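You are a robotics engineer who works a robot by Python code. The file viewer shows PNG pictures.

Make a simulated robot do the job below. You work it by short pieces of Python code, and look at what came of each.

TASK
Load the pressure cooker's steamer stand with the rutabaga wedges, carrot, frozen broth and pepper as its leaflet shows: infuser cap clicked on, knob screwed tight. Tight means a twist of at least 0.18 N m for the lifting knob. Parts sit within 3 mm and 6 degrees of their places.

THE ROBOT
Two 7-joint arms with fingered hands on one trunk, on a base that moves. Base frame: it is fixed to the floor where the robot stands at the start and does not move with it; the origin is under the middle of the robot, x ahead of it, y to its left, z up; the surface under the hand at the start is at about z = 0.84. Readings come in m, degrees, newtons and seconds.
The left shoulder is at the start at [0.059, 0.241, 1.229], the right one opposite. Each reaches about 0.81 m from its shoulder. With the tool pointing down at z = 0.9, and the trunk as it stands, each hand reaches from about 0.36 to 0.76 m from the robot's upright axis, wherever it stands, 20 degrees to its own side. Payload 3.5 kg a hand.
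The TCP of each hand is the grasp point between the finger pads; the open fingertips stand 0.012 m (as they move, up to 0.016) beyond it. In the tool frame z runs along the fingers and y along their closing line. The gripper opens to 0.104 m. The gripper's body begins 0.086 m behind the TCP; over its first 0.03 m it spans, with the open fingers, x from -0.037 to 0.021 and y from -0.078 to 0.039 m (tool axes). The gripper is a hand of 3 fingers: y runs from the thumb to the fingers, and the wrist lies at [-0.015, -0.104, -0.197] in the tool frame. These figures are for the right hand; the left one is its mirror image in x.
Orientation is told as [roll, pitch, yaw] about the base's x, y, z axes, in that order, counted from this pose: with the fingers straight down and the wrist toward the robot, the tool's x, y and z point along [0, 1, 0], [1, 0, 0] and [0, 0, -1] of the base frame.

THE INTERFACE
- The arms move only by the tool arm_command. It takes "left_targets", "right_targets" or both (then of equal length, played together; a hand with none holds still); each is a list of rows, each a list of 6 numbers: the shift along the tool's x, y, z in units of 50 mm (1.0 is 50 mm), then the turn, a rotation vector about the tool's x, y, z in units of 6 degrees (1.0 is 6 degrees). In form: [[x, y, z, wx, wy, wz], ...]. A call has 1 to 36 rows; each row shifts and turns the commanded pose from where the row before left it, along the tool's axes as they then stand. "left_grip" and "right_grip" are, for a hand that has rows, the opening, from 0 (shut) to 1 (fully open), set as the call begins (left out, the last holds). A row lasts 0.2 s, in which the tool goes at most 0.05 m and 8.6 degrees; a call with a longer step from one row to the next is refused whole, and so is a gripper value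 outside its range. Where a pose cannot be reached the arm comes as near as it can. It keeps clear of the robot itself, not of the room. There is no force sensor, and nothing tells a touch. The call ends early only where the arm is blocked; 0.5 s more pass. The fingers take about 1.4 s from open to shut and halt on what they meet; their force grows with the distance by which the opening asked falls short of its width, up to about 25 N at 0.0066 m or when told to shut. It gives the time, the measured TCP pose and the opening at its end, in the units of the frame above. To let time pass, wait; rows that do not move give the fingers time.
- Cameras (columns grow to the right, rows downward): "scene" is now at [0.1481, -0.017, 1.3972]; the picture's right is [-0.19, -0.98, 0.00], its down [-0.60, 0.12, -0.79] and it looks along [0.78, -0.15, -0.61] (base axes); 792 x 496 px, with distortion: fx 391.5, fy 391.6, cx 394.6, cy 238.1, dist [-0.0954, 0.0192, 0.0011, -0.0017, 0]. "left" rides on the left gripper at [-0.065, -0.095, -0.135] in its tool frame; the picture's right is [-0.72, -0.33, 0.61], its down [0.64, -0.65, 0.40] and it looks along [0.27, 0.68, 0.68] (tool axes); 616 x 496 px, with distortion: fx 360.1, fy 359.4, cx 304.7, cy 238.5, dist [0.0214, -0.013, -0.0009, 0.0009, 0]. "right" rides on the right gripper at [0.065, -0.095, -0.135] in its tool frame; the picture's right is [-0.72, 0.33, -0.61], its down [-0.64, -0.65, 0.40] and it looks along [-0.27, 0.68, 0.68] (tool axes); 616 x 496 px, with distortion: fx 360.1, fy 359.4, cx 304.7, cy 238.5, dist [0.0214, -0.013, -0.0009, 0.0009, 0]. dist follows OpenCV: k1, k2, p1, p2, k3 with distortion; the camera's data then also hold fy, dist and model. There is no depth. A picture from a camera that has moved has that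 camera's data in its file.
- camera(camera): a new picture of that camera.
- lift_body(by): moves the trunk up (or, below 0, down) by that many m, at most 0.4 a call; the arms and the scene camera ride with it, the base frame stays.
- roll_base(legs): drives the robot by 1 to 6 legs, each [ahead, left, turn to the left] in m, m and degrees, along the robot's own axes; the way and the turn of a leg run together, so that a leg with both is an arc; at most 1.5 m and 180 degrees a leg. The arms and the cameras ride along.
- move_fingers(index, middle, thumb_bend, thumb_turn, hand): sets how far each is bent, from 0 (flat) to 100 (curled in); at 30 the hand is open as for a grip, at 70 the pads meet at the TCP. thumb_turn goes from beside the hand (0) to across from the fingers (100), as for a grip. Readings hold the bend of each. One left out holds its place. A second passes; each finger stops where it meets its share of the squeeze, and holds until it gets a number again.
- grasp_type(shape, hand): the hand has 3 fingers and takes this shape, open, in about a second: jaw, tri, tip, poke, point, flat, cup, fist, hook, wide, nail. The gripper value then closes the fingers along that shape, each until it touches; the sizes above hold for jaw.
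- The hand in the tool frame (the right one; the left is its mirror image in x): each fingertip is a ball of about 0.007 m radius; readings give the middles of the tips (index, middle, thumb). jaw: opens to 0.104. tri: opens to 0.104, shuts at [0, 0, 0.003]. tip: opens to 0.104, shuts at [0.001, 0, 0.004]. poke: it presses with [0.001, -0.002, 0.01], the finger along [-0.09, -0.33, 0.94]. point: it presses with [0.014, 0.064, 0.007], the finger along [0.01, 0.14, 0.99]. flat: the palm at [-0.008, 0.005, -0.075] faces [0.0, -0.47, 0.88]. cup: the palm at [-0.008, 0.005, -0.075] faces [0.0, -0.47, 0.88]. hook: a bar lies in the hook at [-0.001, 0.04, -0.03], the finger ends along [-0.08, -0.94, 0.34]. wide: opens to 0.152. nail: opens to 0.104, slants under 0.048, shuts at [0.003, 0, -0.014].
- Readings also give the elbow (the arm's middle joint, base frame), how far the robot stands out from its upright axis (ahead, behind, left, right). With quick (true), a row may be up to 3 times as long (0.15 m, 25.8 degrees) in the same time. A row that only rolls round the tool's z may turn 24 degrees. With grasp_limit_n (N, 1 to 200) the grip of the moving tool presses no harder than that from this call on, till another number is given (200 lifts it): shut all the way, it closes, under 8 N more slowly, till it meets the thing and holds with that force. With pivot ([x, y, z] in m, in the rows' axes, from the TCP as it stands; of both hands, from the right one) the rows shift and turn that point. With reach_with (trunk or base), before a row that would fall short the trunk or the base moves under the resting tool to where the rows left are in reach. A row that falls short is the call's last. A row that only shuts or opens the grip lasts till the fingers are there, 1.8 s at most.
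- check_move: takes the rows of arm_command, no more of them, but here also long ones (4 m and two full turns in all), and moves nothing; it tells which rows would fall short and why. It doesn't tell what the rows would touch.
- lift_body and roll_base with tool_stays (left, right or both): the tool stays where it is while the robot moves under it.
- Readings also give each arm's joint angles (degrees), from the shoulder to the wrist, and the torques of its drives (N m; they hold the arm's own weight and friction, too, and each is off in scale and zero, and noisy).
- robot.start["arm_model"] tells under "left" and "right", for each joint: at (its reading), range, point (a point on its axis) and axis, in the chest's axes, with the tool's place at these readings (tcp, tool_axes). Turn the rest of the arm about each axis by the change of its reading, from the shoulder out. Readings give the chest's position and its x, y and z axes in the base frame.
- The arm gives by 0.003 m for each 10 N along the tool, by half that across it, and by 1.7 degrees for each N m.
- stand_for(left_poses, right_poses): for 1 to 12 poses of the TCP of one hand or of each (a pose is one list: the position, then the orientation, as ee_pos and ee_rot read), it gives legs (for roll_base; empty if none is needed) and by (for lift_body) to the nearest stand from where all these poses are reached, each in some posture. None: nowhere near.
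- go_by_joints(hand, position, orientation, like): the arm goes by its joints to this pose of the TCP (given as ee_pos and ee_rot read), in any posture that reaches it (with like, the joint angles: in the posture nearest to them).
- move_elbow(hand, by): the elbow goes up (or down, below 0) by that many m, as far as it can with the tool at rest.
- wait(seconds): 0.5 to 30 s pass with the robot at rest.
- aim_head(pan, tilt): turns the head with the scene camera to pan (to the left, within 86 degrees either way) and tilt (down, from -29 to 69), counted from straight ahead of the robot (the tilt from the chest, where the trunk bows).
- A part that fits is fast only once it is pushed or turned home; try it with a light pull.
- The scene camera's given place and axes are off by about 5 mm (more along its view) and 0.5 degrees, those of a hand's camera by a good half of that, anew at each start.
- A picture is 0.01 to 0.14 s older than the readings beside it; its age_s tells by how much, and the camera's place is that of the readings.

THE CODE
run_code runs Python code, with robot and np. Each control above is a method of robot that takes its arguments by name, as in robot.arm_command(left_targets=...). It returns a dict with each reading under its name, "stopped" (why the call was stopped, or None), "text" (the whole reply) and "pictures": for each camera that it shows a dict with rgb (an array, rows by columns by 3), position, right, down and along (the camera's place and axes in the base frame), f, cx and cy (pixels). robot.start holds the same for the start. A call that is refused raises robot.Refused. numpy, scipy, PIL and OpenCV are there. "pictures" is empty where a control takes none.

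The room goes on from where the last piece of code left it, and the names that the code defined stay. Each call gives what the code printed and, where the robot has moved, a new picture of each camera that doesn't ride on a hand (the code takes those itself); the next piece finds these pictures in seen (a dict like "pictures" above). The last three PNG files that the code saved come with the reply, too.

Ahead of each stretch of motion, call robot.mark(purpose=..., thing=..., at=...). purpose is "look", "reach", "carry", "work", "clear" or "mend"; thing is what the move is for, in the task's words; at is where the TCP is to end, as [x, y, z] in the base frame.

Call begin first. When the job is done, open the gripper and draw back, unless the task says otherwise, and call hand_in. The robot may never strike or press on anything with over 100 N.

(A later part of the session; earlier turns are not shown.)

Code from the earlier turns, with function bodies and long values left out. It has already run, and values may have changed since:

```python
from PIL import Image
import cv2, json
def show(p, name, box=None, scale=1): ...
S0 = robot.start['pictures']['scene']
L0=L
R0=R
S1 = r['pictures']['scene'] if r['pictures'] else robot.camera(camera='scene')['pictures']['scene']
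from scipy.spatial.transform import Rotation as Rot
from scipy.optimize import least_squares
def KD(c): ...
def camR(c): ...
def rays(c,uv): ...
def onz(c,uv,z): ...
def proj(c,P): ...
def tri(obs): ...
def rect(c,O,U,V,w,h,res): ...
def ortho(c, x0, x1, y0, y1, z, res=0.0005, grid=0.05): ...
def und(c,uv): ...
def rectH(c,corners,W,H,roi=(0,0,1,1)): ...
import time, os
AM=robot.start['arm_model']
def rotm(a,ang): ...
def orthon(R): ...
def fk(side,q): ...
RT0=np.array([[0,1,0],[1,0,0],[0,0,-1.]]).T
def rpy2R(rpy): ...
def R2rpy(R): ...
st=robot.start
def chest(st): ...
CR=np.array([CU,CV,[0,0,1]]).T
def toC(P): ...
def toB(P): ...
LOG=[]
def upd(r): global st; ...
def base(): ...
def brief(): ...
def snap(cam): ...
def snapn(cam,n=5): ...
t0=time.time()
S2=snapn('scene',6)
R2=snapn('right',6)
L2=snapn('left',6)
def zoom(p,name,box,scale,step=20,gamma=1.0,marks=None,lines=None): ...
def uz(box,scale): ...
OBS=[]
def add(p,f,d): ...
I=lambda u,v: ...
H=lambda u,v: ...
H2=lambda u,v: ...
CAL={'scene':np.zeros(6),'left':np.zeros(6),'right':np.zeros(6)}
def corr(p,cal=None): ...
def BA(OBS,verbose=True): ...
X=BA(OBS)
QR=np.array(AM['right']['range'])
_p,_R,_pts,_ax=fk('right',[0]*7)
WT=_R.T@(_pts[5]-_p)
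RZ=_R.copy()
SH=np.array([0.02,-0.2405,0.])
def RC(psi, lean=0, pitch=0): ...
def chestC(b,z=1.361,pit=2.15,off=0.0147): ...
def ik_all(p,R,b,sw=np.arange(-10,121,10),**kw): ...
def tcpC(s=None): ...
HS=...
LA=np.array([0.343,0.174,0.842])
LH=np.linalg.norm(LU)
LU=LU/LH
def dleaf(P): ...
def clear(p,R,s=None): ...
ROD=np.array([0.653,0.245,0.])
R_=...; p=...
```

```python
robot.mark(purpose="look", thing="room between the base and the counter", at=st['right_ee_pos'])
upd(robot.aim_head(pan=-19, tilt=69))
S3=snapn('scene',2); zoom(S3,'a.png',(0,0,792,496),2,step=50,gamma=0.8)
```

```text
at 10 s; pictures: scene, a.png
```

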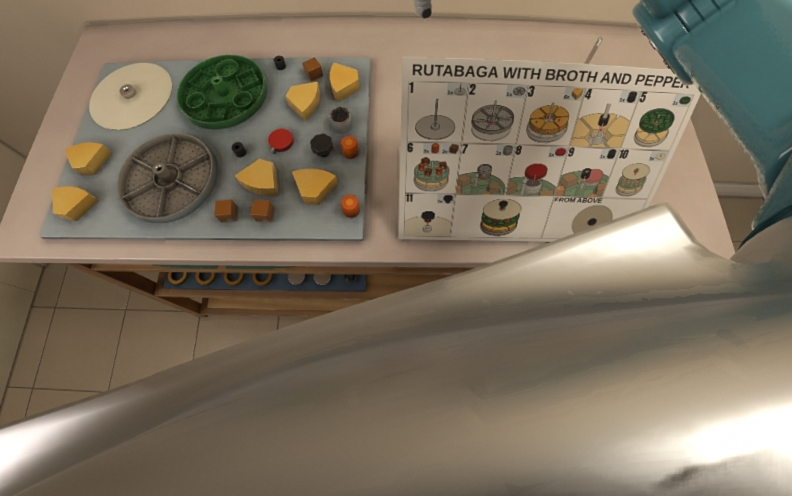

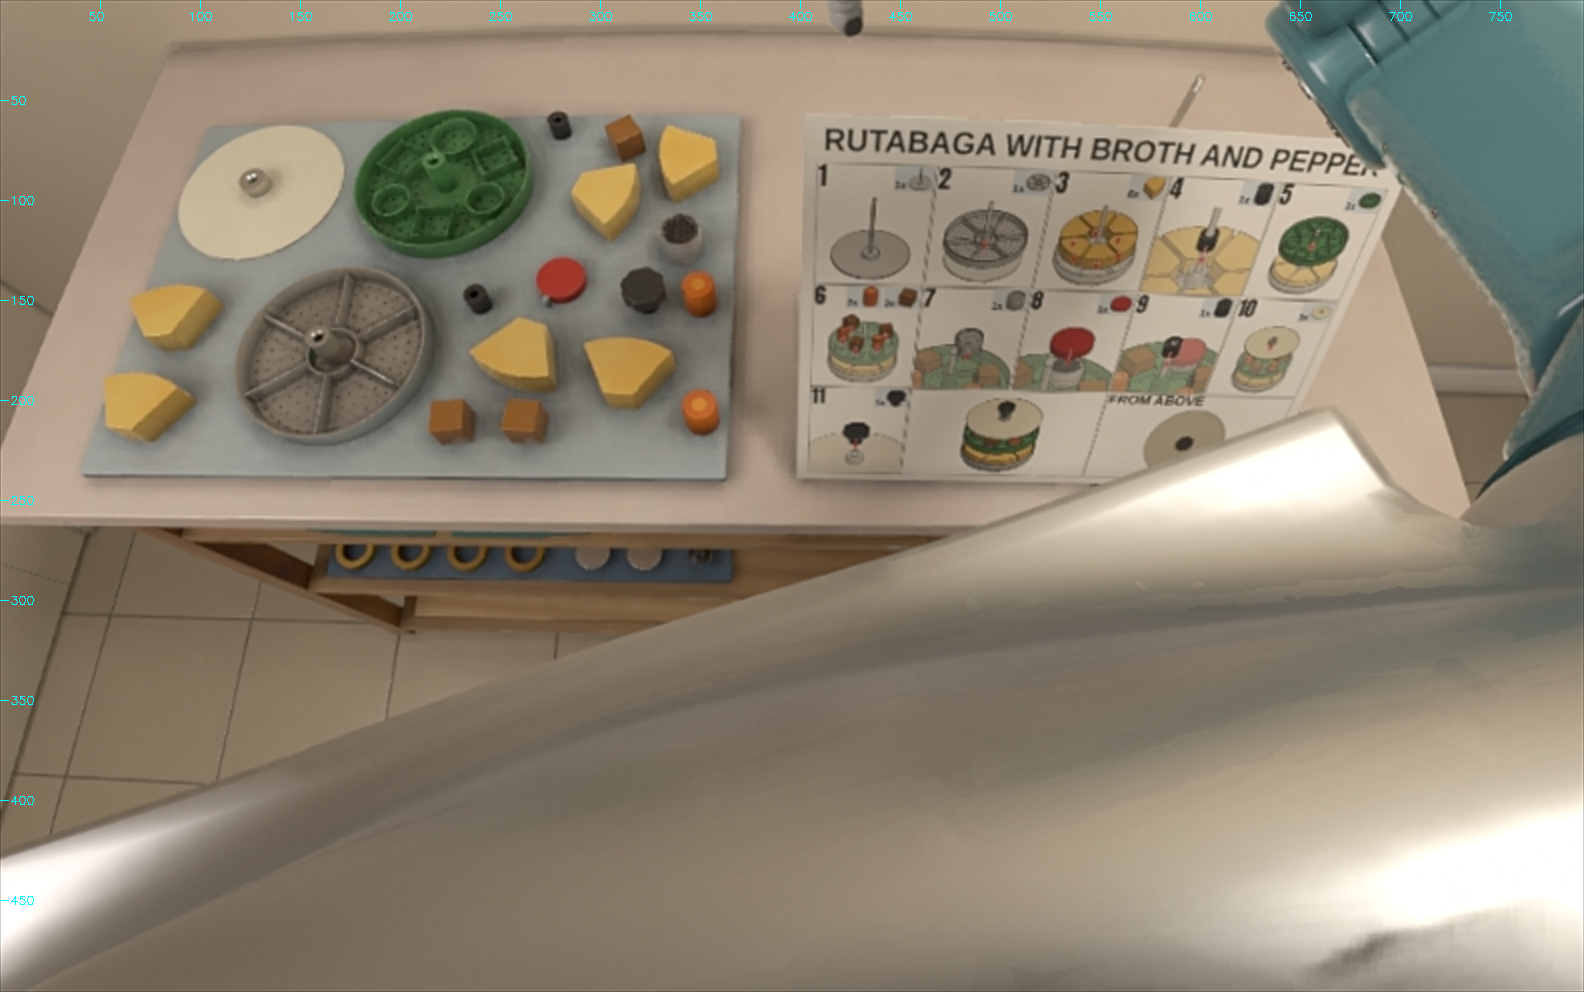

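```python
print('leg foot',toC(onz(corr(S3),[(201,315),(155,297)],0.0)))
from scipy.spatial.transform import Slerp
def drive(*goals):
    b=base().copy(); legs=[]
    for g in goals:
        g=np.array(g,float); dth=np.radians(g[2]-b[2]); d=rotm([0,0,1],-np.radians(b[2]))[:2,:2]@(g[:2]-b[:2])
        if abs(dth)>1e-3 and ARC:
            V=np.array([[np.sin(dth),-(1-np.cos(dth))],[1-np.cos(dth),np.sin(dth)]])/dth; d=np.linalg.solve(V,d)
        legs.append([float(d[0]),float(d[1]),float(np.degrees(dth))]); b=g
    upd(robot.roll_base(legs=legs)); return legs
ARC=True
def dense(way,blend=0.03):
    # way: list of (p,R); polyline with rounded corners, dense samples
    P=np.array([w[0] for w in way],float); Rs=Rot.from_matrix(np.array([w[1] for w in way]))
    ang=np.array([np.degrees((Rs[i].inv()*Rs[i+1]).magnitude()) for i in range(len(way)-1)])
    L=np.maximum(np.maximum(np.linalg.norm(np.diff(P,axis=0),axis=1),ang*0.05/8.6),1e-6); S=np.r_[0,np.cumsum(L)]
    s=np.linspace(0,S[-1],400); Pd=np.array([np.interp(s,S,P[:,i]) for i in range(3)]).T
    for i in range(1,len(way)-1):
        b=min(blend,L[i-1]*0.45,L[i]*0.45)
        if b<=0: continue
        A=P[i]+(P[i-1]-P[i])*b/L[i-1]; B=P[i]+(P[i+1]-P[i])*b/L[i]; m=np.abs(s-S[i])<b; t=((s[m]-S[i]+b)/(2*b))[:,None]
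        Pd[m]=(1-t)**2*A+2*t*(1-t)*P[i]+t*t*B
    return s,Pd,Slerp(S,Rs)
def plan(way,step=0.04,blend=0.03,ease=True,start=None):
    way=[start or tcpC()]+[(np.array(p,float),R) for p,R in way]
    s,Pd,sl=dense(way,blend); T=s[-1]
    n=max(1,int(np.ceil(T/step)))
    w=np.ones(n)
    if ease and T>0.004:
        n=max(2,int(np.ceil(T/step+1.0))); w=np.ones(n); w[0]=0.55; w[-1]=0.45
    ss=np.r_[0,np.cumsum(w)]/w.sum()*T; ss[-1]=T
    poses=[(np.array([np.interp(x,s,Pd[:,i]) for i in range(3)]),sl(min(x,T)).as_matrix()) for x in ss]
    rows=[]
    for (p0,R0_),(p1,R1_) in zip(poses[:-1],poses[1:]):
        rows.append([float(x) for x in np.r_[R0_.T@(p1-p0)/0.05,np.degrees(Rot.from_matrix(R0_.T@R1_).as_rotvec())/6]])
    return rows,poses
def move(way,grip=None,step=0.04,blend=0.03,ease=True,check=True,**kw):
    rows,poses=plan(way,step,blend,ease)
    if check:
        c=min(clear(p,R)[0] for p,R in poses); w=min(clear(p,R)[1] for p,R in poses)
        assert c>0.012 and w>0.012,('hand too near leaflet/wall',c,w)
    for i in range(0,len(rows),36):
        a=dict(right_targets=rows[i:i+36],**kw)
        if grip is not None and i==0: a['right_grip']=float(grip)
        r=upd(robot.arm_command(**a))
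        if r.get('stopped'): break
    p,R=tcpC(); e=(p-way[-1][0])*1000; er=np.degrees(Rot.from_matrix(R@way[-1][1].T).as_rotvec())
    print('rows',len(rows),'err mm',e.round(1),'deg',er.round(2),'gap',st['right_finger_gap'],'elbow',toC(st['right_elbow']).round(3))
    extra=[l for l in r['text'].split('\n') if not l.startswith(('time','left_','right_','trunk','robot x','stands','chest','head'))]
    if extra: print(extra)
    return r
def chk(way,**kw):
    rows,poses=plan(way,**kw); print('clear',min(clear(p,R)[0] for p,R in poses),min(clear(p,R)[1] for p,R in poses), robot.check_move(right_targets=rows[:36])['text'])
def mark(purpose,thing,at): robot.mark(purpose=purpose,thing=thing,at=[float(x) for x in toB(at)])
HUB=np.array([0.4587,1.0229,0.885])
mark("reach","steel tray",HUB)
print(drive([-0.02,0.88,60])); brief(); print(st['stands out'])
chk([(HUB+[0,0,0.10],RC(40,30))])
```

```text
leg foot [[0.3556 1.3402 0.    ]
 [0.4224 1.5417 0.    ]]
[[0.16422800974963836, 0.24642766741444458, 40.70000000000001]]
t 12.2 base [-0.0192  0.8728 61.    ] R tcp(C) [0.3342 1.1858 1.2309] rot [0.0, -0.1, 40.4] gap 0.1037 bend [30.0, 30.0, 30.0, 97.0]
  q [64.7, 31.8, -42.7, 124.1, 45.2, -115.3, 58.6] tau [9.52, 0.69, 4.11, 0.71, -0.45, 0.26, 0.08] elbow [0.447 0.932 1.256] chest [-0.0107  0.8849  1.3607]
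[0.522, 0.24, 0.557, 0.458]
clear 0.218 0.378 every row is in reach
right fingertips at the last pose, as now bent (base frame): [[0.841, 0.824, 0.985], [0.846, 0.811, 0.976], [0.732, 0.779, 0.983]]
at 12 s; pictures: scene
```

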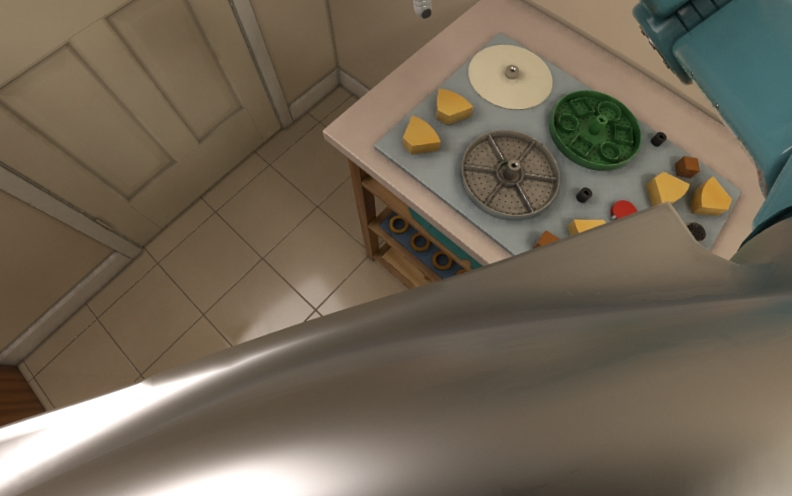

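```python
S4=snapn('scene',3); R4=snapn('right',3)
upd(robot.aim_head(pan=-38, tilt=50))
move([(HUB+[0,0,0.09],RC(40,30))],grip=0.55); brief()
R5=snapn('right',4); S5=snapn('scene',3)
zoom(R5,'a.png',(0,0,616,496),2.2,step=50,gamma=0.8,marks=[proj(corr(R5),X['shub'])])
zoom(R4,'b.png',(0,0,616,496),1.5,step=50,gamma=0.8)
print(st['right_fingertips'])
```

```text
rows 10 err mm [ 0.4 -3.3  1.1] deg [-0.36 -0.04  0.2 ] gap 0.0555 elbow [0.467 0.637 1.3  ]
["right joints allow a turn about the tool's z of: [130.0, -340.0]"]
t 15.8 base [-0.0238  0.8711 60.9   ] R tcp(C) [0.4591 1.0196 0.9761] rot [29.7, 0.2, 19.7] gap 0.0555 bend [48.0, 48.0, 49.0, 100.0]
  q [-29.4, 81.3, -12.1, 120.8, 5.3, -24.0, 111.6] tau [3.76, 6.42, 3.96, 1.7, -0.26, 0.12, 0.03] elbow [0.467 0.637 1.3  ] chest [-0.0127  0.8864  1.3594]
[[0.0054, 0.0347, 0.004], [-0.0114, 0.0347, 0.0039], [-0.0015, -0.0359, 0.0025]]
at 16 s; pictures: scene, a.png, b.png
```

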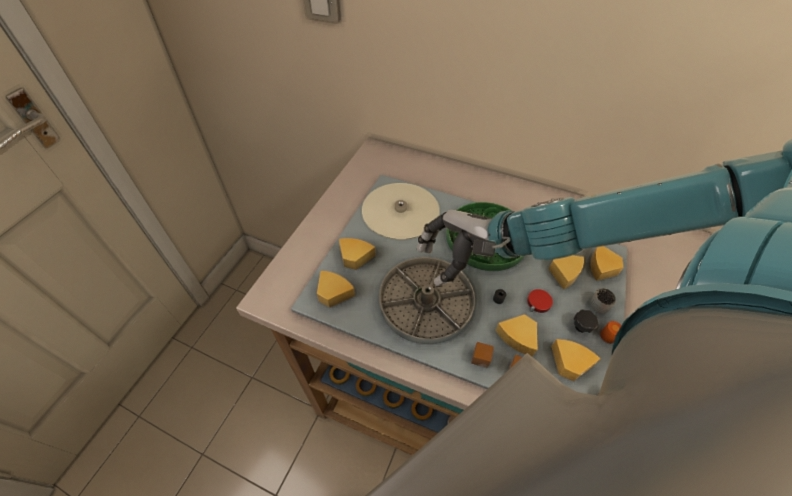

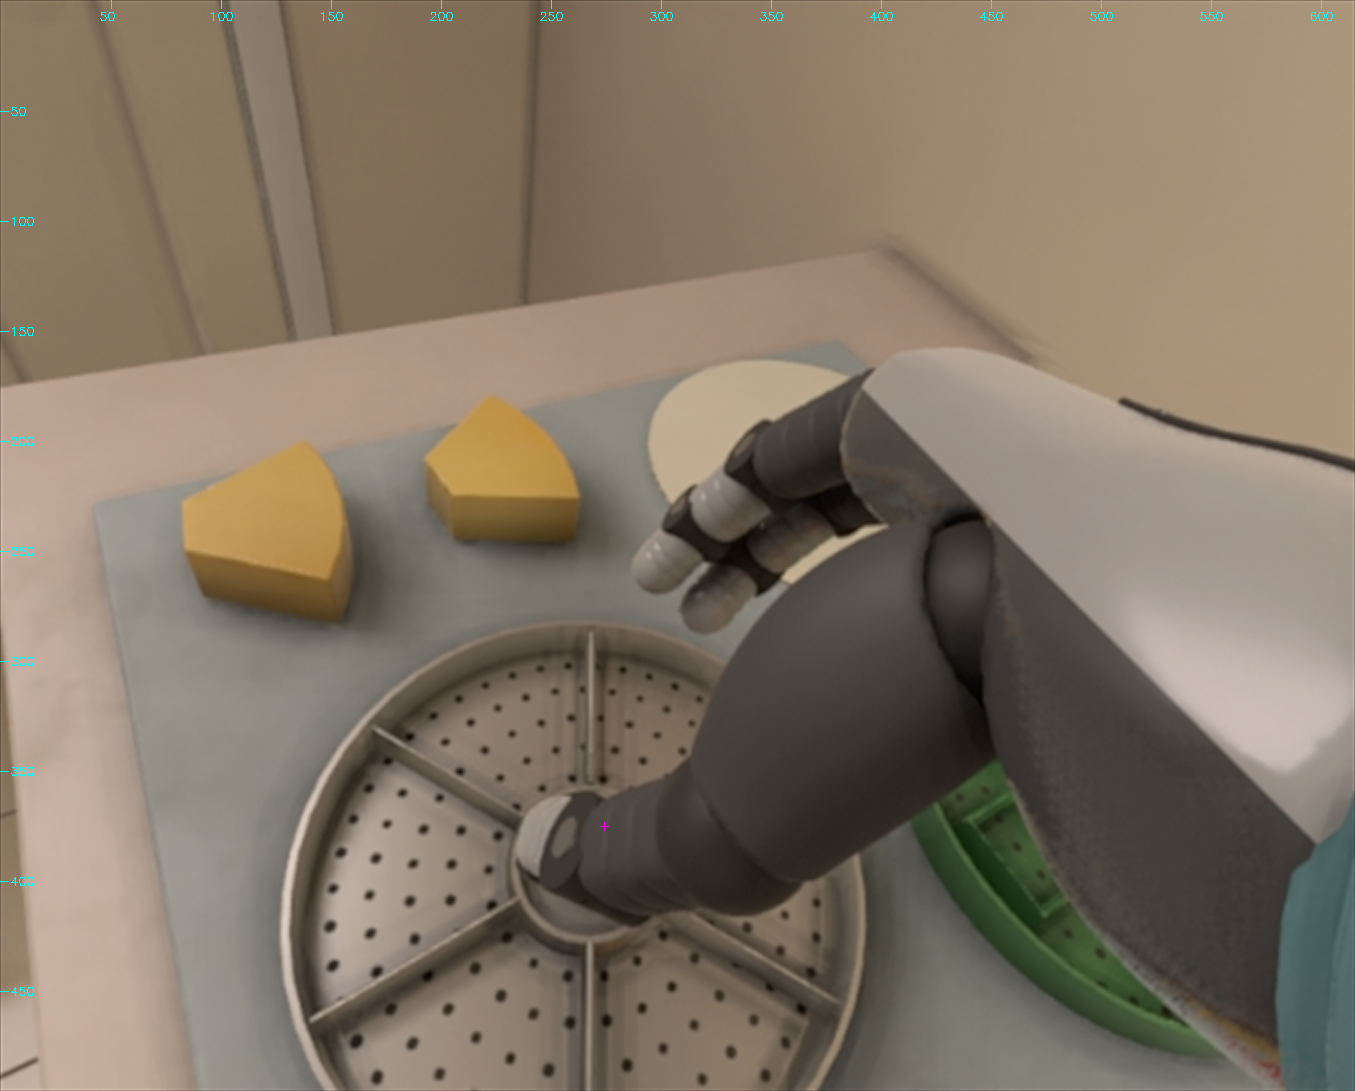

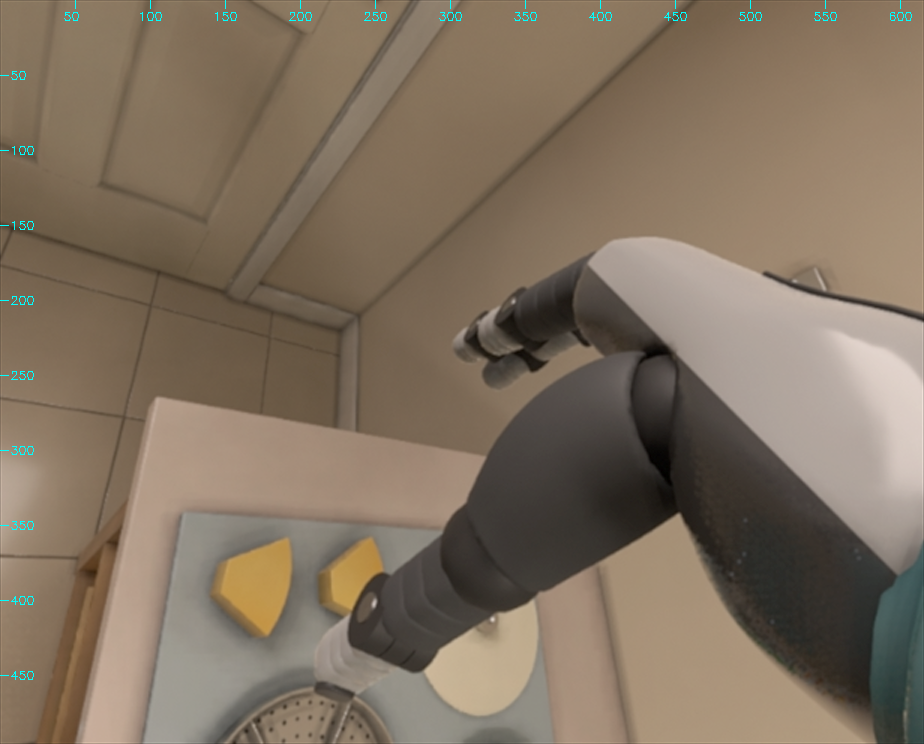

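```python
from scipy.ndimage import map_coordinates, gaussian_filter, gaussian_filter1d
def camC(p,cal=None,dp=None):
    q=corr(p,cal); R=CR.T@camR(q).T; pos=CR.T@np.array(q['position'])
    if dp is not None:
        pos=pos+dp[:3]; R=Rot.from_rotvec(dp[3:]).as_matrix()@R
    c=dict(q); c['position']=pos; c['right'],c['down'],c['along']=R.T; return c
def frame(o):  # pose vector -> (t,R): x,y,z,yaw[,tiltx,tilty] deg
    R=rotm([0,0,1],np.radians(o[3]))
    if len(o)>4: R=Rot.from_rotvec(np.radians([o[4],o[5],0])).as_matrix()@R
    return np.array(o[:3]),R
def circ(r,z,n=48,c=(0,0)):
    a=(np.arange(n)+.5)*2*np.pi/n; N=np.c_[np.cos(a),np.sin(a),0*a]
    return N*r+[c[0],c[1],z],np.c_[-N[:,1],N[:,0],0*a],N
def seg(A,B,n,m=0.12):
    t=np.linspace(m,1-m,n)[:,None]; A=np.array(A,float);B=np.array(B,float)
    return A*(1-t)+B*t,np.tile((B-A)/np.linalg.norm(B-A),(n,1))
def cyl(e,r,z0,z1,n=32,top=True,bottom=True,sides=6,c=(0,0),topmode='all'):
    out=[]
    if top:
        P,T,N=circ(r,z1,n,c); f=((e-P)*N).sum(1)
        out.append((P,T,np.ones(n,bool) if topmode=='all' else f<0))
    if bottom:
        P,T,N=circ(r,z0,n,c); out.append((P,T,((e-P)*N).sum(1)/np.linalg.norm((e-P)[:,:2],axis=1)>0.15))
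    if sides:
        d=e[:2]-c; a0=np.arctan2(d[1],d[0]); da=np.arccos(min(1,r/np.linalg.norm(d)))
        for s in(1,-1):
            x,y=c[0]+r*np.cos(a0+s*da),c[1]+r*np.sin(a0+s*da); P,T=seg([x,y,z0],[x,y,z1],sides); out.append((P,T,np.ones(sides,bool)))
    return out
def prism(e,edges,z0,z1,corners,bottom=True):
    # edges: list of (P2 (n,2), T2 (n,2)) counter-clockwise
    out=[]
    for P2,T2 in edges:
        n=len(P2); T=np.c_[T2,np.zeros(n)]; N=np.c_[T2[:,1],-T2[:,0],np.zeros(n)]
        P=np.c_[P2,np.full(n,z1)]; f=((e-P)*N).sum(1)/np.linalg.norm(e-P,axis=1)
        out.append((P,T,(f<0)|(f>0.12)))
        if bottom: out.append((np.c_[P2,np.full(n,z0)],T,f>0.12))
    for i,c in enumerate(corners):  # corner i lies at the start of edge i
        Ta=edges[i-1][1][-1]; Tb=edges[i][1][0]; d=(e[:2]-c)/np.linalg.norm(e-np.r_[c,z1])
        fa=d@[Ta[1],-Ta[0]]; fb=d@[Tb[1],-Tb[0]]
        P,T=seg(np.r_[c,z0],np.r_[c,z1],4,0.2); out.append((P,T,np.full(4,(max(fa,fb)>0.12) and (min(fa,fb)<0 or min(fa,fb)>0.12))))
    return out
def wedge_m(e,G,bottom=True):  # origin: middle between inner face and arc, on the floor; x points outward
    L,wi,wo,h,Ra=G['w_L'],G['w_wi'],G['w_wo'],G['w_h'],G['w_R']
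    a=np.arcsin(wo/Ra); cx=L/2-Ra; xo=cx+Ra*np.cos(a)
    C=np.array([[-L/2,-wi],[xo,-wo],[xo,wo],[-L/2,wi]]); t=np.linspace(-a,a,16)*0.9
    s2=lambda A,B,n:tuple(x[:,:2] for x in seg(np.r_[A,0],np.r_[B,0],n))
    return prism(e,[s2(C[0],C[1],10),(np.c_[cx+Ra*np.cos(t),Ra*np.sin(t)],np.c_[-np.sin(t),np.cos(t)]),s2(C[2],C[3],10),s2(C[3],C[0],5)],0,h,C,bottom)
def cube_m(e,G,bottom=True):
    a=G['c_a']/2; C=np.array([[-a,-a],[a,-a],[a,a],[-a,a]])
    s2=lambda A,B,n:tuple(x[:,:2] for x in seg(np.r_[A,0],np.r_[B,0],n,0.18))
    return prism(e,[s2(C[i],C[(i+1)%4],6) for i in range(4)],0,G['c_h'],C,bottom)
def stray_m(e,G):
    out=cyl(e,G['s_R'],0,G['s_h'],64,sides=0,topmode='far')
    P,T,N=circ(G['s_R']-G['s_t'],G['s_h'],64); out.append((P,T,((e-P)*N).sum(1)>0))
    return out
def shub_m(e,G): return cyl(e,G['h_r'],0.015,G['h_h'],24,bottom=False,sides=4,topmode='far')
def gtray_m(e,G):
    out=cyl(e,G['g_R'],0,G['g_h'],64,sides=0,topmode='far'); return out
def lid_m(e,G): return cyl(e,G['l_R'],0,G['l_t'],64,sides=0,bottom=False)
def carrot_m(e,G): return cyl(e,G['k_r'],0,G['k_h'],24,sides=4,topmode='far')
def spacer_m(e,G): return cyl(e,G['p_r'],0,G['p_h'],20,sides=4,topmode='far')
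def cap_m(e,G): return cyl(e,G['cap_r'],0,G['cap_h'],32,sides=0,topmode='far')
def inf_m(e,G): return cyl(e,G['i_r'],0,G['i_h'],24,sides=4,topmode='far')
G=dict(w_L=0.0545,w_wi=0.0125,w_wo=0.0385,w_h=0.027,w_R=0.082,c_a=0.028,c_h=0.028,s_R=0.089,s_h=0.02,s_t=0.003,h_r=0.011,h_h=0.043,g_R=0.089,g_h=0.02,l_R=0.085,l_t=0.002,k_r=0.015,k_h=0.035,p_r=0.009,p_h=0.022,cap_r=0.022,cap_h=0.01,i_r=0.018,i_h=0.035,zm=0.851)
OBJ={}; MOD={}
def samples(c,name,Gv,pose,mod=None):
    t,R=frame(pose); e=R.T@(c['position']-t); o=(mod or MOD[name])(e,Gv)
    return np.concatenate([x[0] for x in o])@R.T+t,np.concatenate([x[1] for x in o])@R.T,np.concatenate([x[2] for x in o])
def limg(p):
    if 'limg' not in p: p['limg']=gaussian_filter(np.sqrt(p['rgb'].astype(np.float32)+10)*16,(0.6,0.6,0))
    return p['limg']
def measure(p,q,n,S):
    im=limg(p); o=np.arange(-S-1,S+1.01,0.25); t=np.c_[-n[:,1],n[:,0]]; prof=0
    for k in(-1,0,1):
        pts=q[:,None]+o[None,:,None]*n[:,None]+k*t[:,None]
        prof=prof+np.stack([map_coordinates(im[...,ch],[pts[...,1],pts[...,0]],order=1,mode='nearest') for ch in range(3)],-1)/3
    g=np.linalg.norm(gaussian_filter1d(prof,2,axis=1,order=1,mode='nearest'),axis=2)*4
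    pk=np.zeros_like(g,bool); pk[:,4:-4]=((g[:,1:-1]>=g[:,:-2])&(g[:,1:-1]>g[:,2:]))[:,3:-3]
    sc=np.where(pk,np.sqrt(g)*np.exp(-0.5*(o/(S*0.9))**2),0); i=sc.argmax(1).clip(1,len(o)-2); r=np.arange(len(q))
    a,b,c=g[r,i-1],g[r,i],g[r,i+1]; d=np.clip(0.5*(a-c)/np.minimum(a-2*b+c,-1e-6),-1,1)
    return o[i]+d*0.25,np.where(sc.max(1)>0,b,0)
def handmask(p):
    if 'mask' in p: return p['mask']
    m=np.zeros(p['rgb'].shape[:2],np.uint8)
    if p['cam']=='right' and p.get('st'):
        cv2.fillPoly(m,[np.int32([[378,195],[394,162],[430,152],[515,178],[616,202],[616,496],[570,496],[470,430],[412,372],[350,410],[320,400],[308,340],[340,270],[395,235]])],1)
        T=np.array(p['st']['right_fingertips']); c=camT()
        for tip,root,r0,r1 in((T[0],[0.014,0.02,-0.075],0.010,0.016),(T[1],[-0.014,0.02,-0.075],0.010,0.016),(T[2],[0,-0.05,-0.065],0.011,0.018)):
            root=np.array(root); bul=np.array([0,np.sign(root[1])*0.012,0])
            for t in np.linspace(0,1,15):
                P=tip*(1-t)+root*t+bul*4*t*(1-t)*0.8; q=proj(c,P); cv2.circle(m,(int(q[0]),int(q[1])),int((r0*(1-t)+r1*t)*360/np.linalg.norm(P-c['position']))+2,1,-1)
    p['mask']=m; return m
def camT(cal=None):  # right camera in the tool frame
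    c=dict(CT0); return corr(c,cal)
_p=np.array(R5['st']['right_ee_pos']); _R=rpy2R(R5['st']['right_ee_rot'])
for pp in(R2,R4,R5):
    _p=np.array(pp['st']['right_ee_pos']); _R=rpy2R(pp['st']['right_ee_rot']); print(_R.T@(pp['position']-_p),(camR(pp)@_R).ravel())
CT0={k:v for k,v in R5.items() if k in('f','fy','cx','cy','dist','cam')}; CT0['position']=_R.T@(R5['position']-_p); CT0['right'],CT0['down'],CT0['along']=camR(R5)@_R
def fit(items,free,Ss=(5,3,2,1.5),prior={},show_=None,verbose=True,thr=2.5,dpsig=None,calsig=None):
    # items: list of (pic,objname[,model]); free: list of keys: G key | (obj,idx) ; objects on the mat use z=G['zm'] if pose z is nan
    pics={id(it[0]):it[0] for it in items}
    for p in pics.values(): p.setdefault('dp',np.zeros(6))
    keys=list(free)
    if dpsig: keys+=[('dp',i,j) for i in pics for j in range(6)]
    if calsig: keys+=[('cal',c,j) for c in calsig for j in range(6)]
    def get(k): return G[k] if isinstance(k,str) else pics[k[1]]['dp'][k[2]] if k[0]=='dp' else CAL[k[1]][k[2]] if k[0]=='cal' else OBJ[k[0]][k[1]]
    def put(x):
        for k,v in zip(keys,x):
            if isinstance(k,str): G[k]=v
            elif k[0]=='dp': pics[k[1]]['dp'][k[2]]=v
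            elif k[0]=='cal': CAL[k[1]][k[2]]=v
            else: OBJ[k[0]][k[1]]=v
    sc=np.array([1e-3 if isinstance(k,str) or k[0] in('dp','cal') or k[1]<3 else 1. for k in keys])
    x=np.array([get(k) for k in keys],float); x00=x.copy()
    sig=np.array([prior.get(k,(0.01 if s<0.5 else 15.)) if not(isinstance(k,tuple) and k[0] in('dp','cal')) else (dpsig[k[2]//3] if k[0]=='dp' else calsig[k[1]][k[2]//3]) for k,s in zip(keys,sc)])
    mu=np.array([0 if isinstance(k,tuple) and k[0] in('dp','cal') else v for k,v in zip(keys,x00)])
    def ev(it,cams):
        c=cams[id(it[0])]; P,T,v=samples(c,it[1],G,pose(it[1]),it[2] if len(it)>2 else None); return c,P,T,v
    for S in Ss:
        put(x); cams={i:camC(p,dp=p['dp']) for i,p in pics.items()}; M=[]
        for it in items:
            c,P,T,v=ev(it,cams); q=proj(c,P); t=proj(c,P+T*1e-4)-q; t/=np.linalg.norm(t,axis=1,keepdims=True)+1e-12; n=np.c_[-t[:,1],t[:,0]]
            h,w=it[0]['rgb'].shape[:2]; v=v&(q[:,0]>3)&(q[:,0]<w-4)&(q[:,1]>3)&(q[:,1]<h-4)
            qi=np.clip(q,0,[w-1,h-1]).astype(int); v&=handmask(it[0])[qi[:,1],qi[:,0]]==0
            idx=np.where(v)[0]
            if len(idx): o,g=measure(it[0],q[idx],n[idx],S); k=g>thr; idx=idx[k]; o=o[k]; g=g[k]
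            else: o=g=np.zeros(0)
            M.append((idx,q[idx]+n[idx]*o[:,None],n[idx],np.minimum(g/8,1)))
        def res(y,split=False):
            put(y*sc); cams={i:camC(p,dp=p['dp']) for i,p in pics.items()}; r=[]
            for it,(idx,tg,n,w) in zip(items,M):
                if not len(idx): r.append(np.zeros(0)); continue
                c,P,T,v=ev(it,cams); d=((proj(c,P[idx])-tg)*n).sum(1)
                r.append(d if split else np.sign(d)*np.sqrt(np.log1p((d/(0.3*S))**2))*0.3*S*w/0.6)
            if split: return r
            return np.concatenate(r+[(y*sc-mu)/sig])
        s=least_squares(res,x/sc,max_nfev=6,method='trf',diff_step=None); x=s.x*sc
    put(x); rr=res(s.x,True)
    try: sd=np.sqrt(np.diag(np.linalg.inv(s.jac.T@s.jac)))
    except Exception: sd=np.zeros(len(x))
    if verbose:
        print(' '.join('%s=%.2f(%.2f)'%(k if isinstance(k,str) else '%s%d'%k,v,e) for k,v,e in zip(keys,s.x,sd) if isinstance(k,str) or k[0] not in('dp','cal')))
        print('  n,med',[(it[0].get('id'),it[1],len(r),round(float(np.median(np.abs(r))),2) if len(r) else None) for it,r in zip(items,rr)])
        if dpsig:
            for p in pics.values(): print('  dp',p.get('id'),p['cam'],(p['dp'][:3]*1000).round(1),np.degrees(p['dp'][3:]).round(2))
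        if calsig:
            for c in calsig: print('  cal',c,(CAL[c][:3]*1000).round(1),np.degrees(CAL[c][3:]).round(2))
    return M
def pose(n):
    o=np.array(OBJ[n],float)
    if np.isnan(o[2]): o[2]=G['zm']
    return o
def overlay(p,names,name,box=None,scale=None,gamma=0.8,extra=None):
    c=camC(p,dp=p.get('dp')); Q=[]
    for n in names:
        mod=None
        if isinstance(n,tuple): n,mod=n
        P,T,v=samples(c,n,G,pose(n),mod); Q.append(proj(c,P[v]))
    Q=np.concatenate(Q) if Q else np.zeros((0,2)); h,w=p['rgb'].shape[:2]
    if box is None:
        k=(Q[:,0]>0)&(Q[:,0]<w)&(Q[:,1]>0)&(Q[:,1]<h); box=np.r_[np.maximum(Q[k].min(0)-15,0),np.minimum(Q[k].max(0)+15,[w,h])].astype(int)
    scale=scale or min(8,1100/max(box[2]-box[0],box[3]-box[1]))
    im=zoom(p,None,box,scale,gamma=gamma,step=20 if scale>2.5 else 50,marks=None if extra is None else proj(c,np.atleast_2d(extra)))
    for q in Q:
        u=(q-np.array(box[:2])+0.5)*scale-0.5
        if abs(u).max()<5000: cv2.circle(im,(int(u[0]*16),int(u[1]*16)),22,(0,255,255),-1,cv2.LINE_AA,4)
    if name: Image.fromarray(im).save(name)
    return im
nan=np.nan
def wpose(i1,i2,o1,o2):
    i=(toC(X[i1])+toC(X[i2]))[:2]/2; o=(toC(X[o1])+toC(X[o2]))[:2]/2; d=(o-i)/np.linalg.norm(o-i)
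    return [*(i+d*0.027),nan,np.degrees(np.arctan2(d[1],d[0]))]
for n,k in dict(A=('Ail','Air','Aol','Aor'),B=('Bil','Bir','Bol','Bor'),C=('Ci1','Ci2','Co1','Co2'),D=('Di1','Di2','Do1','Do2'),E=('Ei1','Ei2','Eo1','Eo2'),F=('Fi1','Fi2','Fo1','Fo2')).items():
    OBJ[n]=wpose(*k); MOD[n]=wedge_m
OBJ['st']=[0.4587,1.0229,nan,0]; MOD['st']=stray_m
OBJ['gt']=[0.6596,0.954,nan,0]; MOD['gt']=gtray_m
OBJ['lid']=[0.6626,1.1589,nan,0]; MOD['lid']=lid_m
G['zm']=0.853
overlay(R5,['A','B','st','lid'],'a.png'); overlay(S4,list('ABCDEF')+['st','gt','lid'],'b.png')
```

```text
[ 0.0662 -0.096  -0.1351] [-0.7178  0.3281 -0.6141 -0.6423 -0.6523  0.4024 -0.2685  0.6833  0.679 ]
[ 0.0654 -0.0937 -0.1339] [-0.719   0.3267 -0.6134 -0.6405 -0.6541  0.4024 -0.2698  0.6822  0.6796]
[ 0.068  -0.0953 -0.1328] [-0.7202  0.3242 -0.6134 -0.64   -0.6518  0.4069 -0.2679  0.6856  0.6769]
at 16 s; pictures: a.png, b.png
```

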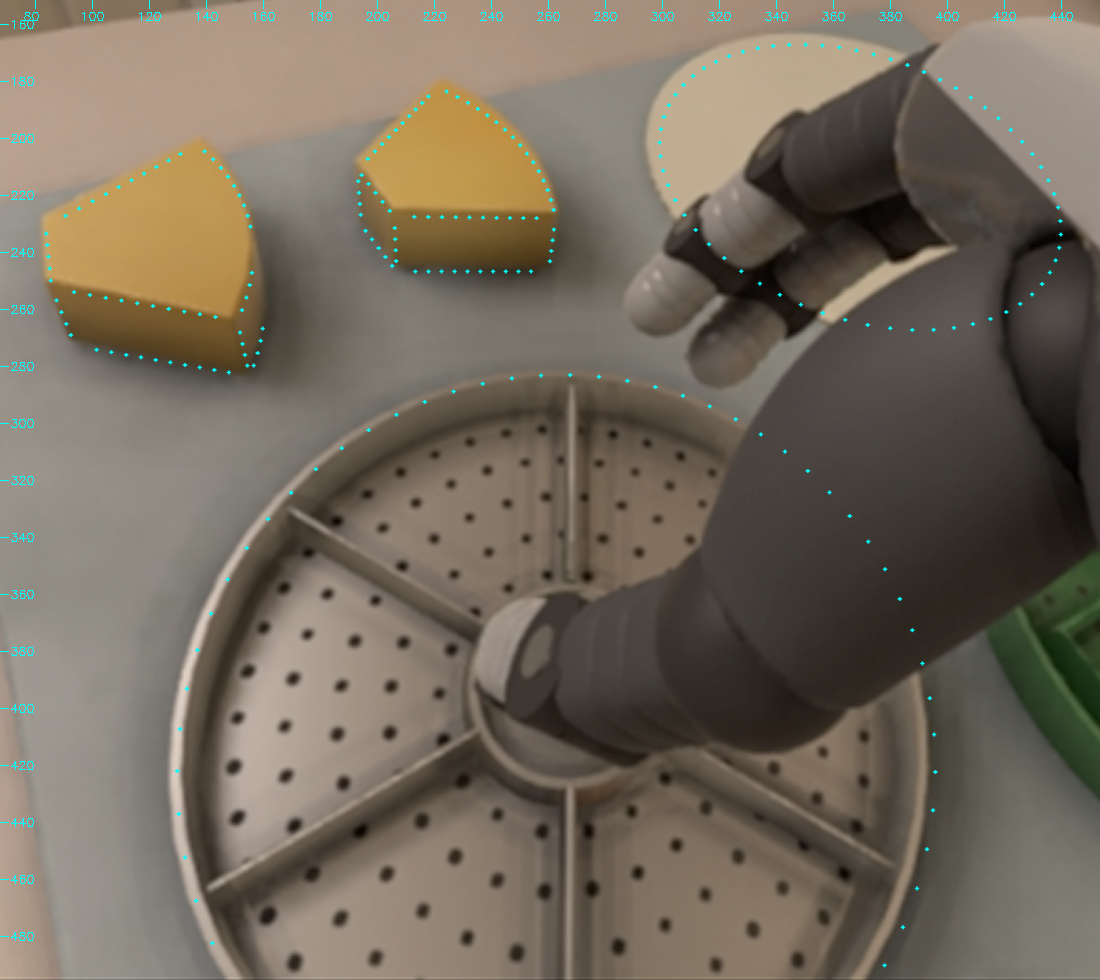

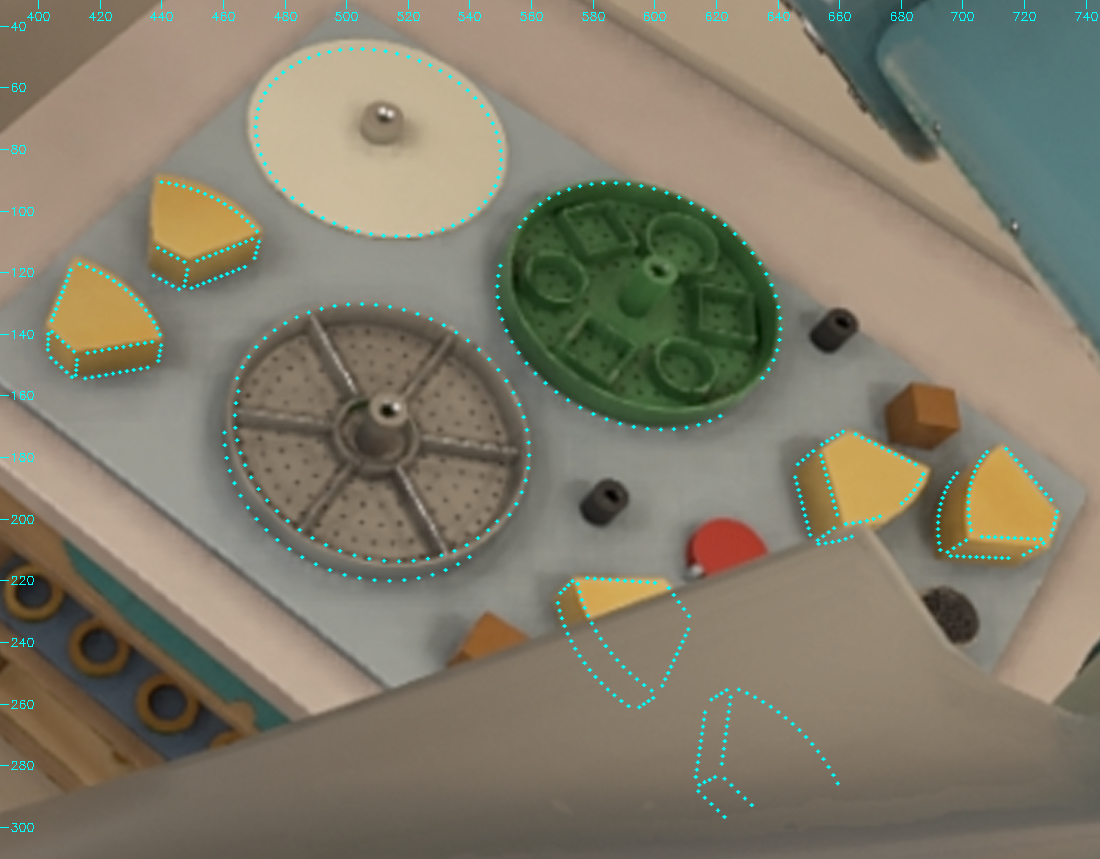

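```python
for a,b in((S3,R2),(S4,R4)):
    print(camR(a)@(b['position']-a['position']), np.degrees(Rot.from_matrix(camR(a)@camR(b).T).as_rotvec()))
for i in range(2):
    r=robot.camera(camera='right'); p=r['pictures']['right']; print(p['position'],p['along'],p['age_s'], list(r.keys()))
for l in LOG:
    cp,cR=chest(l); p,R_,_,_=fk('right',l['right_joint angles']); pl,Rl,_,_=fk('left',l['left_joint angles'])
    print(l['time'],np.array(l['right_ee_pos']),((cp+cR@p-l['right_ee_pos'])*1000).round(1),np.degrees(Rot.from_matrix(cR@R_@rpy2R(l['right_ee_rot']).T).as_rotvec()).round(2),((cp+cR@pl-l['left_ee_pos'])*1000).round(1),l['chest position'],l['robot x, y, heading'])
OBJ['lid'][0]+=0.004; OBJ['lid'][1]+=0.004; G['s_R']=0.087; G['g_R']=0.087; G['l_R']=0.087; G['w_h']=0.03
items=[(S2,n) for n in list('ABCDEF')+['st','gt','lid']]+[(S3,n) for n in list('ABCDEF')+['st','gt','lid']]+[(S4,n) for n in list('ABD')+['st','gt','lid']]+[(S5,n) for n in list('ABE')]+[(R2,n) for n in 'CDF']+[(R2,'gt')]+[(L2,n) for n in('A','B','st','lid')]+[(R4,'A'),(R4,'B'),(R5,'A'),(R5,'B'),(R5,'st'),(R5,'lid')]
free=[(n,i) for n in 'ABCDEF' for i in(0,1,3)]+[(n,i) for n in('st','gt','lid') for i in(0,1)]+['zm','w_L','w_wi','w_wo','w_h','s_R','s_h','s_t','g_R','g_h','l_R','l_t']
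CS=dict(scene=(0.005,0.008),left=(0.003,0.005),right=(0.003,0.005))
t0=time.time(); fit(items,free,Ss=(4,2.5,1.5),dpsig=(0.001,0.002),calsig=CS); print(time.time()-t0)
overlay(R5,['A','B','st','lid'],'a.png'); overlay(S3,list('ABCDEF')+['st','gt','lid'],'b.png'); overlay(L2,['A','B','st','lid'],'c.png');
```

```text
[-0.0203 -0.2144  0.2136] [ 23.079   14.138  -53.6725]
[-0.0205 -0.2154  0.2146] [ 23.1054  14.2029 -53.6225]
[0.7001 0.7559 1.1255] [ 0.6085  0.3269 -0.7231] 0.027 ['stopped', 'text', 'taken', 'pictures']
[0.7001 0.7559 1.1255] [ 0.6085  0.3269 -0.7231] 0.027 ['stopped', 'text', 'taken', 'pictures']
3.6 [ 0.4463 -0.1565  1.2295] [0.3 0.8 0.4] [ 0.01 -0.12  0.01] [ 0.6 -1.1  0.1] [0.0143, 0.0008, 1.3607] [0.0, 0.0021, 0.0]
7.1 [0.6613 0.3888 1.2294] [-0.9 -1.4  0.9] [0.01 0.   0.07] [-0.   0.5 -1.1] [0.2309, 0.5519, 1.3603] [0.2165, 0.5501, -1.3]
8.4 [0.6613 0.3887 1.2301] [ 0.5 -0.6  0.9] [-0.03  0.02  0.07] [ 1.2 -0.5  0.5] [0.2323, 0.5527, 1.3611] [0.2167, 0.5506, -1.2]
9.8 [0.6613 0.3887 1.2301] [ 0.5 -0.6  0.9] [-0.03  0.02  0.07] [ 1.2 -0.5  0.5] [0.2323, 0.5527, 1.3611] [0.2167, 0.5506, -1.2]
12.2 [0.7283 0.9937 1.2309] [ 2.2  0.3 -0.4] [-0.13  0.09 -0.04] [1.  1.5 0.4] [0.2999, 0.8326, 1.3607] [0.2877, 0.8242, 40.5]
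13.4 [0.7287 0.9961 1.2298] [ 0.4 -0.7  0.2] [-0.04 -0.01 -0.07] [0.4 1.2 0.1] [0.2986, 0.8336, 1.3601] [0.2828, 0.8243, 40.4]
15.8 [0.7871 0.7942 0.9761] [0.7 1.6 0.4] [ 0.03 -0.18 -0.12] [ 0.1  2.  -0.4] [0.2985, 0.8347, 1.3594] [0.2828, 0.8243, 40.4]
A0=402.86(1.81) A1=1196.41(1.62) A3=-8.11(0.24) B0=498.03(2.01) B1=1196.31(1.70) B3=6.94(0.27) C0=632.03(2.20) C1=784.47(1.65) C3=-105.85(0.42) D0=677.99(2.33) D1=703.84(1.76) D3=97.38(0.38) E0=454.28(1.77) E1=842.56(1.43) E3=161.12(0.39) F0=434.84(1.74) F1=746.10(1.44) F3=-5.62(0.40) st0=458.41(1.82) st1=1023.83(1.47) gt0=661.28(2.30) gt1=954.79(1.67) lid0=666.14(2.45) lid1=1162.15(1.87) zm=850.28(2.03) w_L=55.94(0.20) w_wi=12.81(0.11) w_wo=39.23(0.14) w_h=28.95(0.17) s_R=87.69(0.32) s_h=20.91(0.56) s_t=1.07(0.31) g_R=89.23(0.42) g_h=19.25(0.77) l_R=89.87(0.30) l_t=1.46(0.52)
  n,med [(3, 'A', 63, 0.1), (3, 'B', 68, 0.1), (3, 'C', 69, 0.18), (3, 'D', 59, 0.11), (3, 'E', 69, 0.21), (3, 'F', 54, 0.16), (3, 'st', 85, 0.3), (3, 'gt', 61, 0.16), (3, 'lid', 64, 0.09), (6, 'A', 61, 0.11), (6, 'B', 68, 0.1), (6, 'C', 71, 0.14), (6, 'D', 58, 0.14), (6, 'E', 71, 0.14), (6, 'F', 68, 0.11), (6, 'st', 89, 0.51), (6, 'gt', 61, 0.13), (6, 'lid', 64, 0.06), (7, 'A', 68, 0.12), (7, 'B', 51, 0.11), (7, 'D', 70, 0.14), (7, 'st', 87, 0.36), (7, 'gt', 61, 0.16), (7, 'lid', 64, 0.07), (10, 'A', 68, 0.12), (10, 'B', 54, 0.11), (10, 'E', 65, 0.15), (4, 'C', 50, 0.15), (4, 'D', 46, 0.18), (4, 'F', 20, 0.15), (4, 'gt', 59, 0.2), (5, 'A', 68, 0.15), (5, 'B', 81, 0.16), (5, 'st', 86, 0.39), (5, 'lid', 64, 0.12), (8, 'A', 68, 0.17), (8, 'B', 66, 0.27), (9, 'A', 61, 0.23), (9, 'B', 68, 0.21), (9, 'st', 29, 0.22), (9, 'lid', 23, 0.16)]
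  dp 3 scene [ 0.1 -0.   0.1] [ 0.01  0.01 -0.04]
  dp 6 scene [-0.2  0.1  0.1] [-0.06  0.01  0.01]
  dp 7 scene [ 0.4 -0.1  0.1] [ 0.05 -0.02  0.03]
  dp 10 scene [ 0.2  0.3 -0.5] [ 0.    0.04 -0.  ]
  dp 4 right [0.4 0.2 0.1] [0.03 0.05 0.07]
  dp 5 left [-0.6 -0.2  0.2] [-0.06  0.06  0.02]
  dp 8 right [-0.2  0.3 -0. ] [0.03 0.07 0.06]
  dp 9 right [-0.1 -0.6 -0. ] [-0.09 -0.06 -0.19]
  cal scene [ 2.  -3.7 10.5] [-0.14  0.27 -0.02]
  cal left [ 1.1  3.2 -5.2] [-0.36  0.39 -0.11]
  cal right [ 1.6 -1.9 -1.2] [0.05 0.15 0.29]
74.9444830417633
at 16 s; pictures: a.png, b.png, c.png
```

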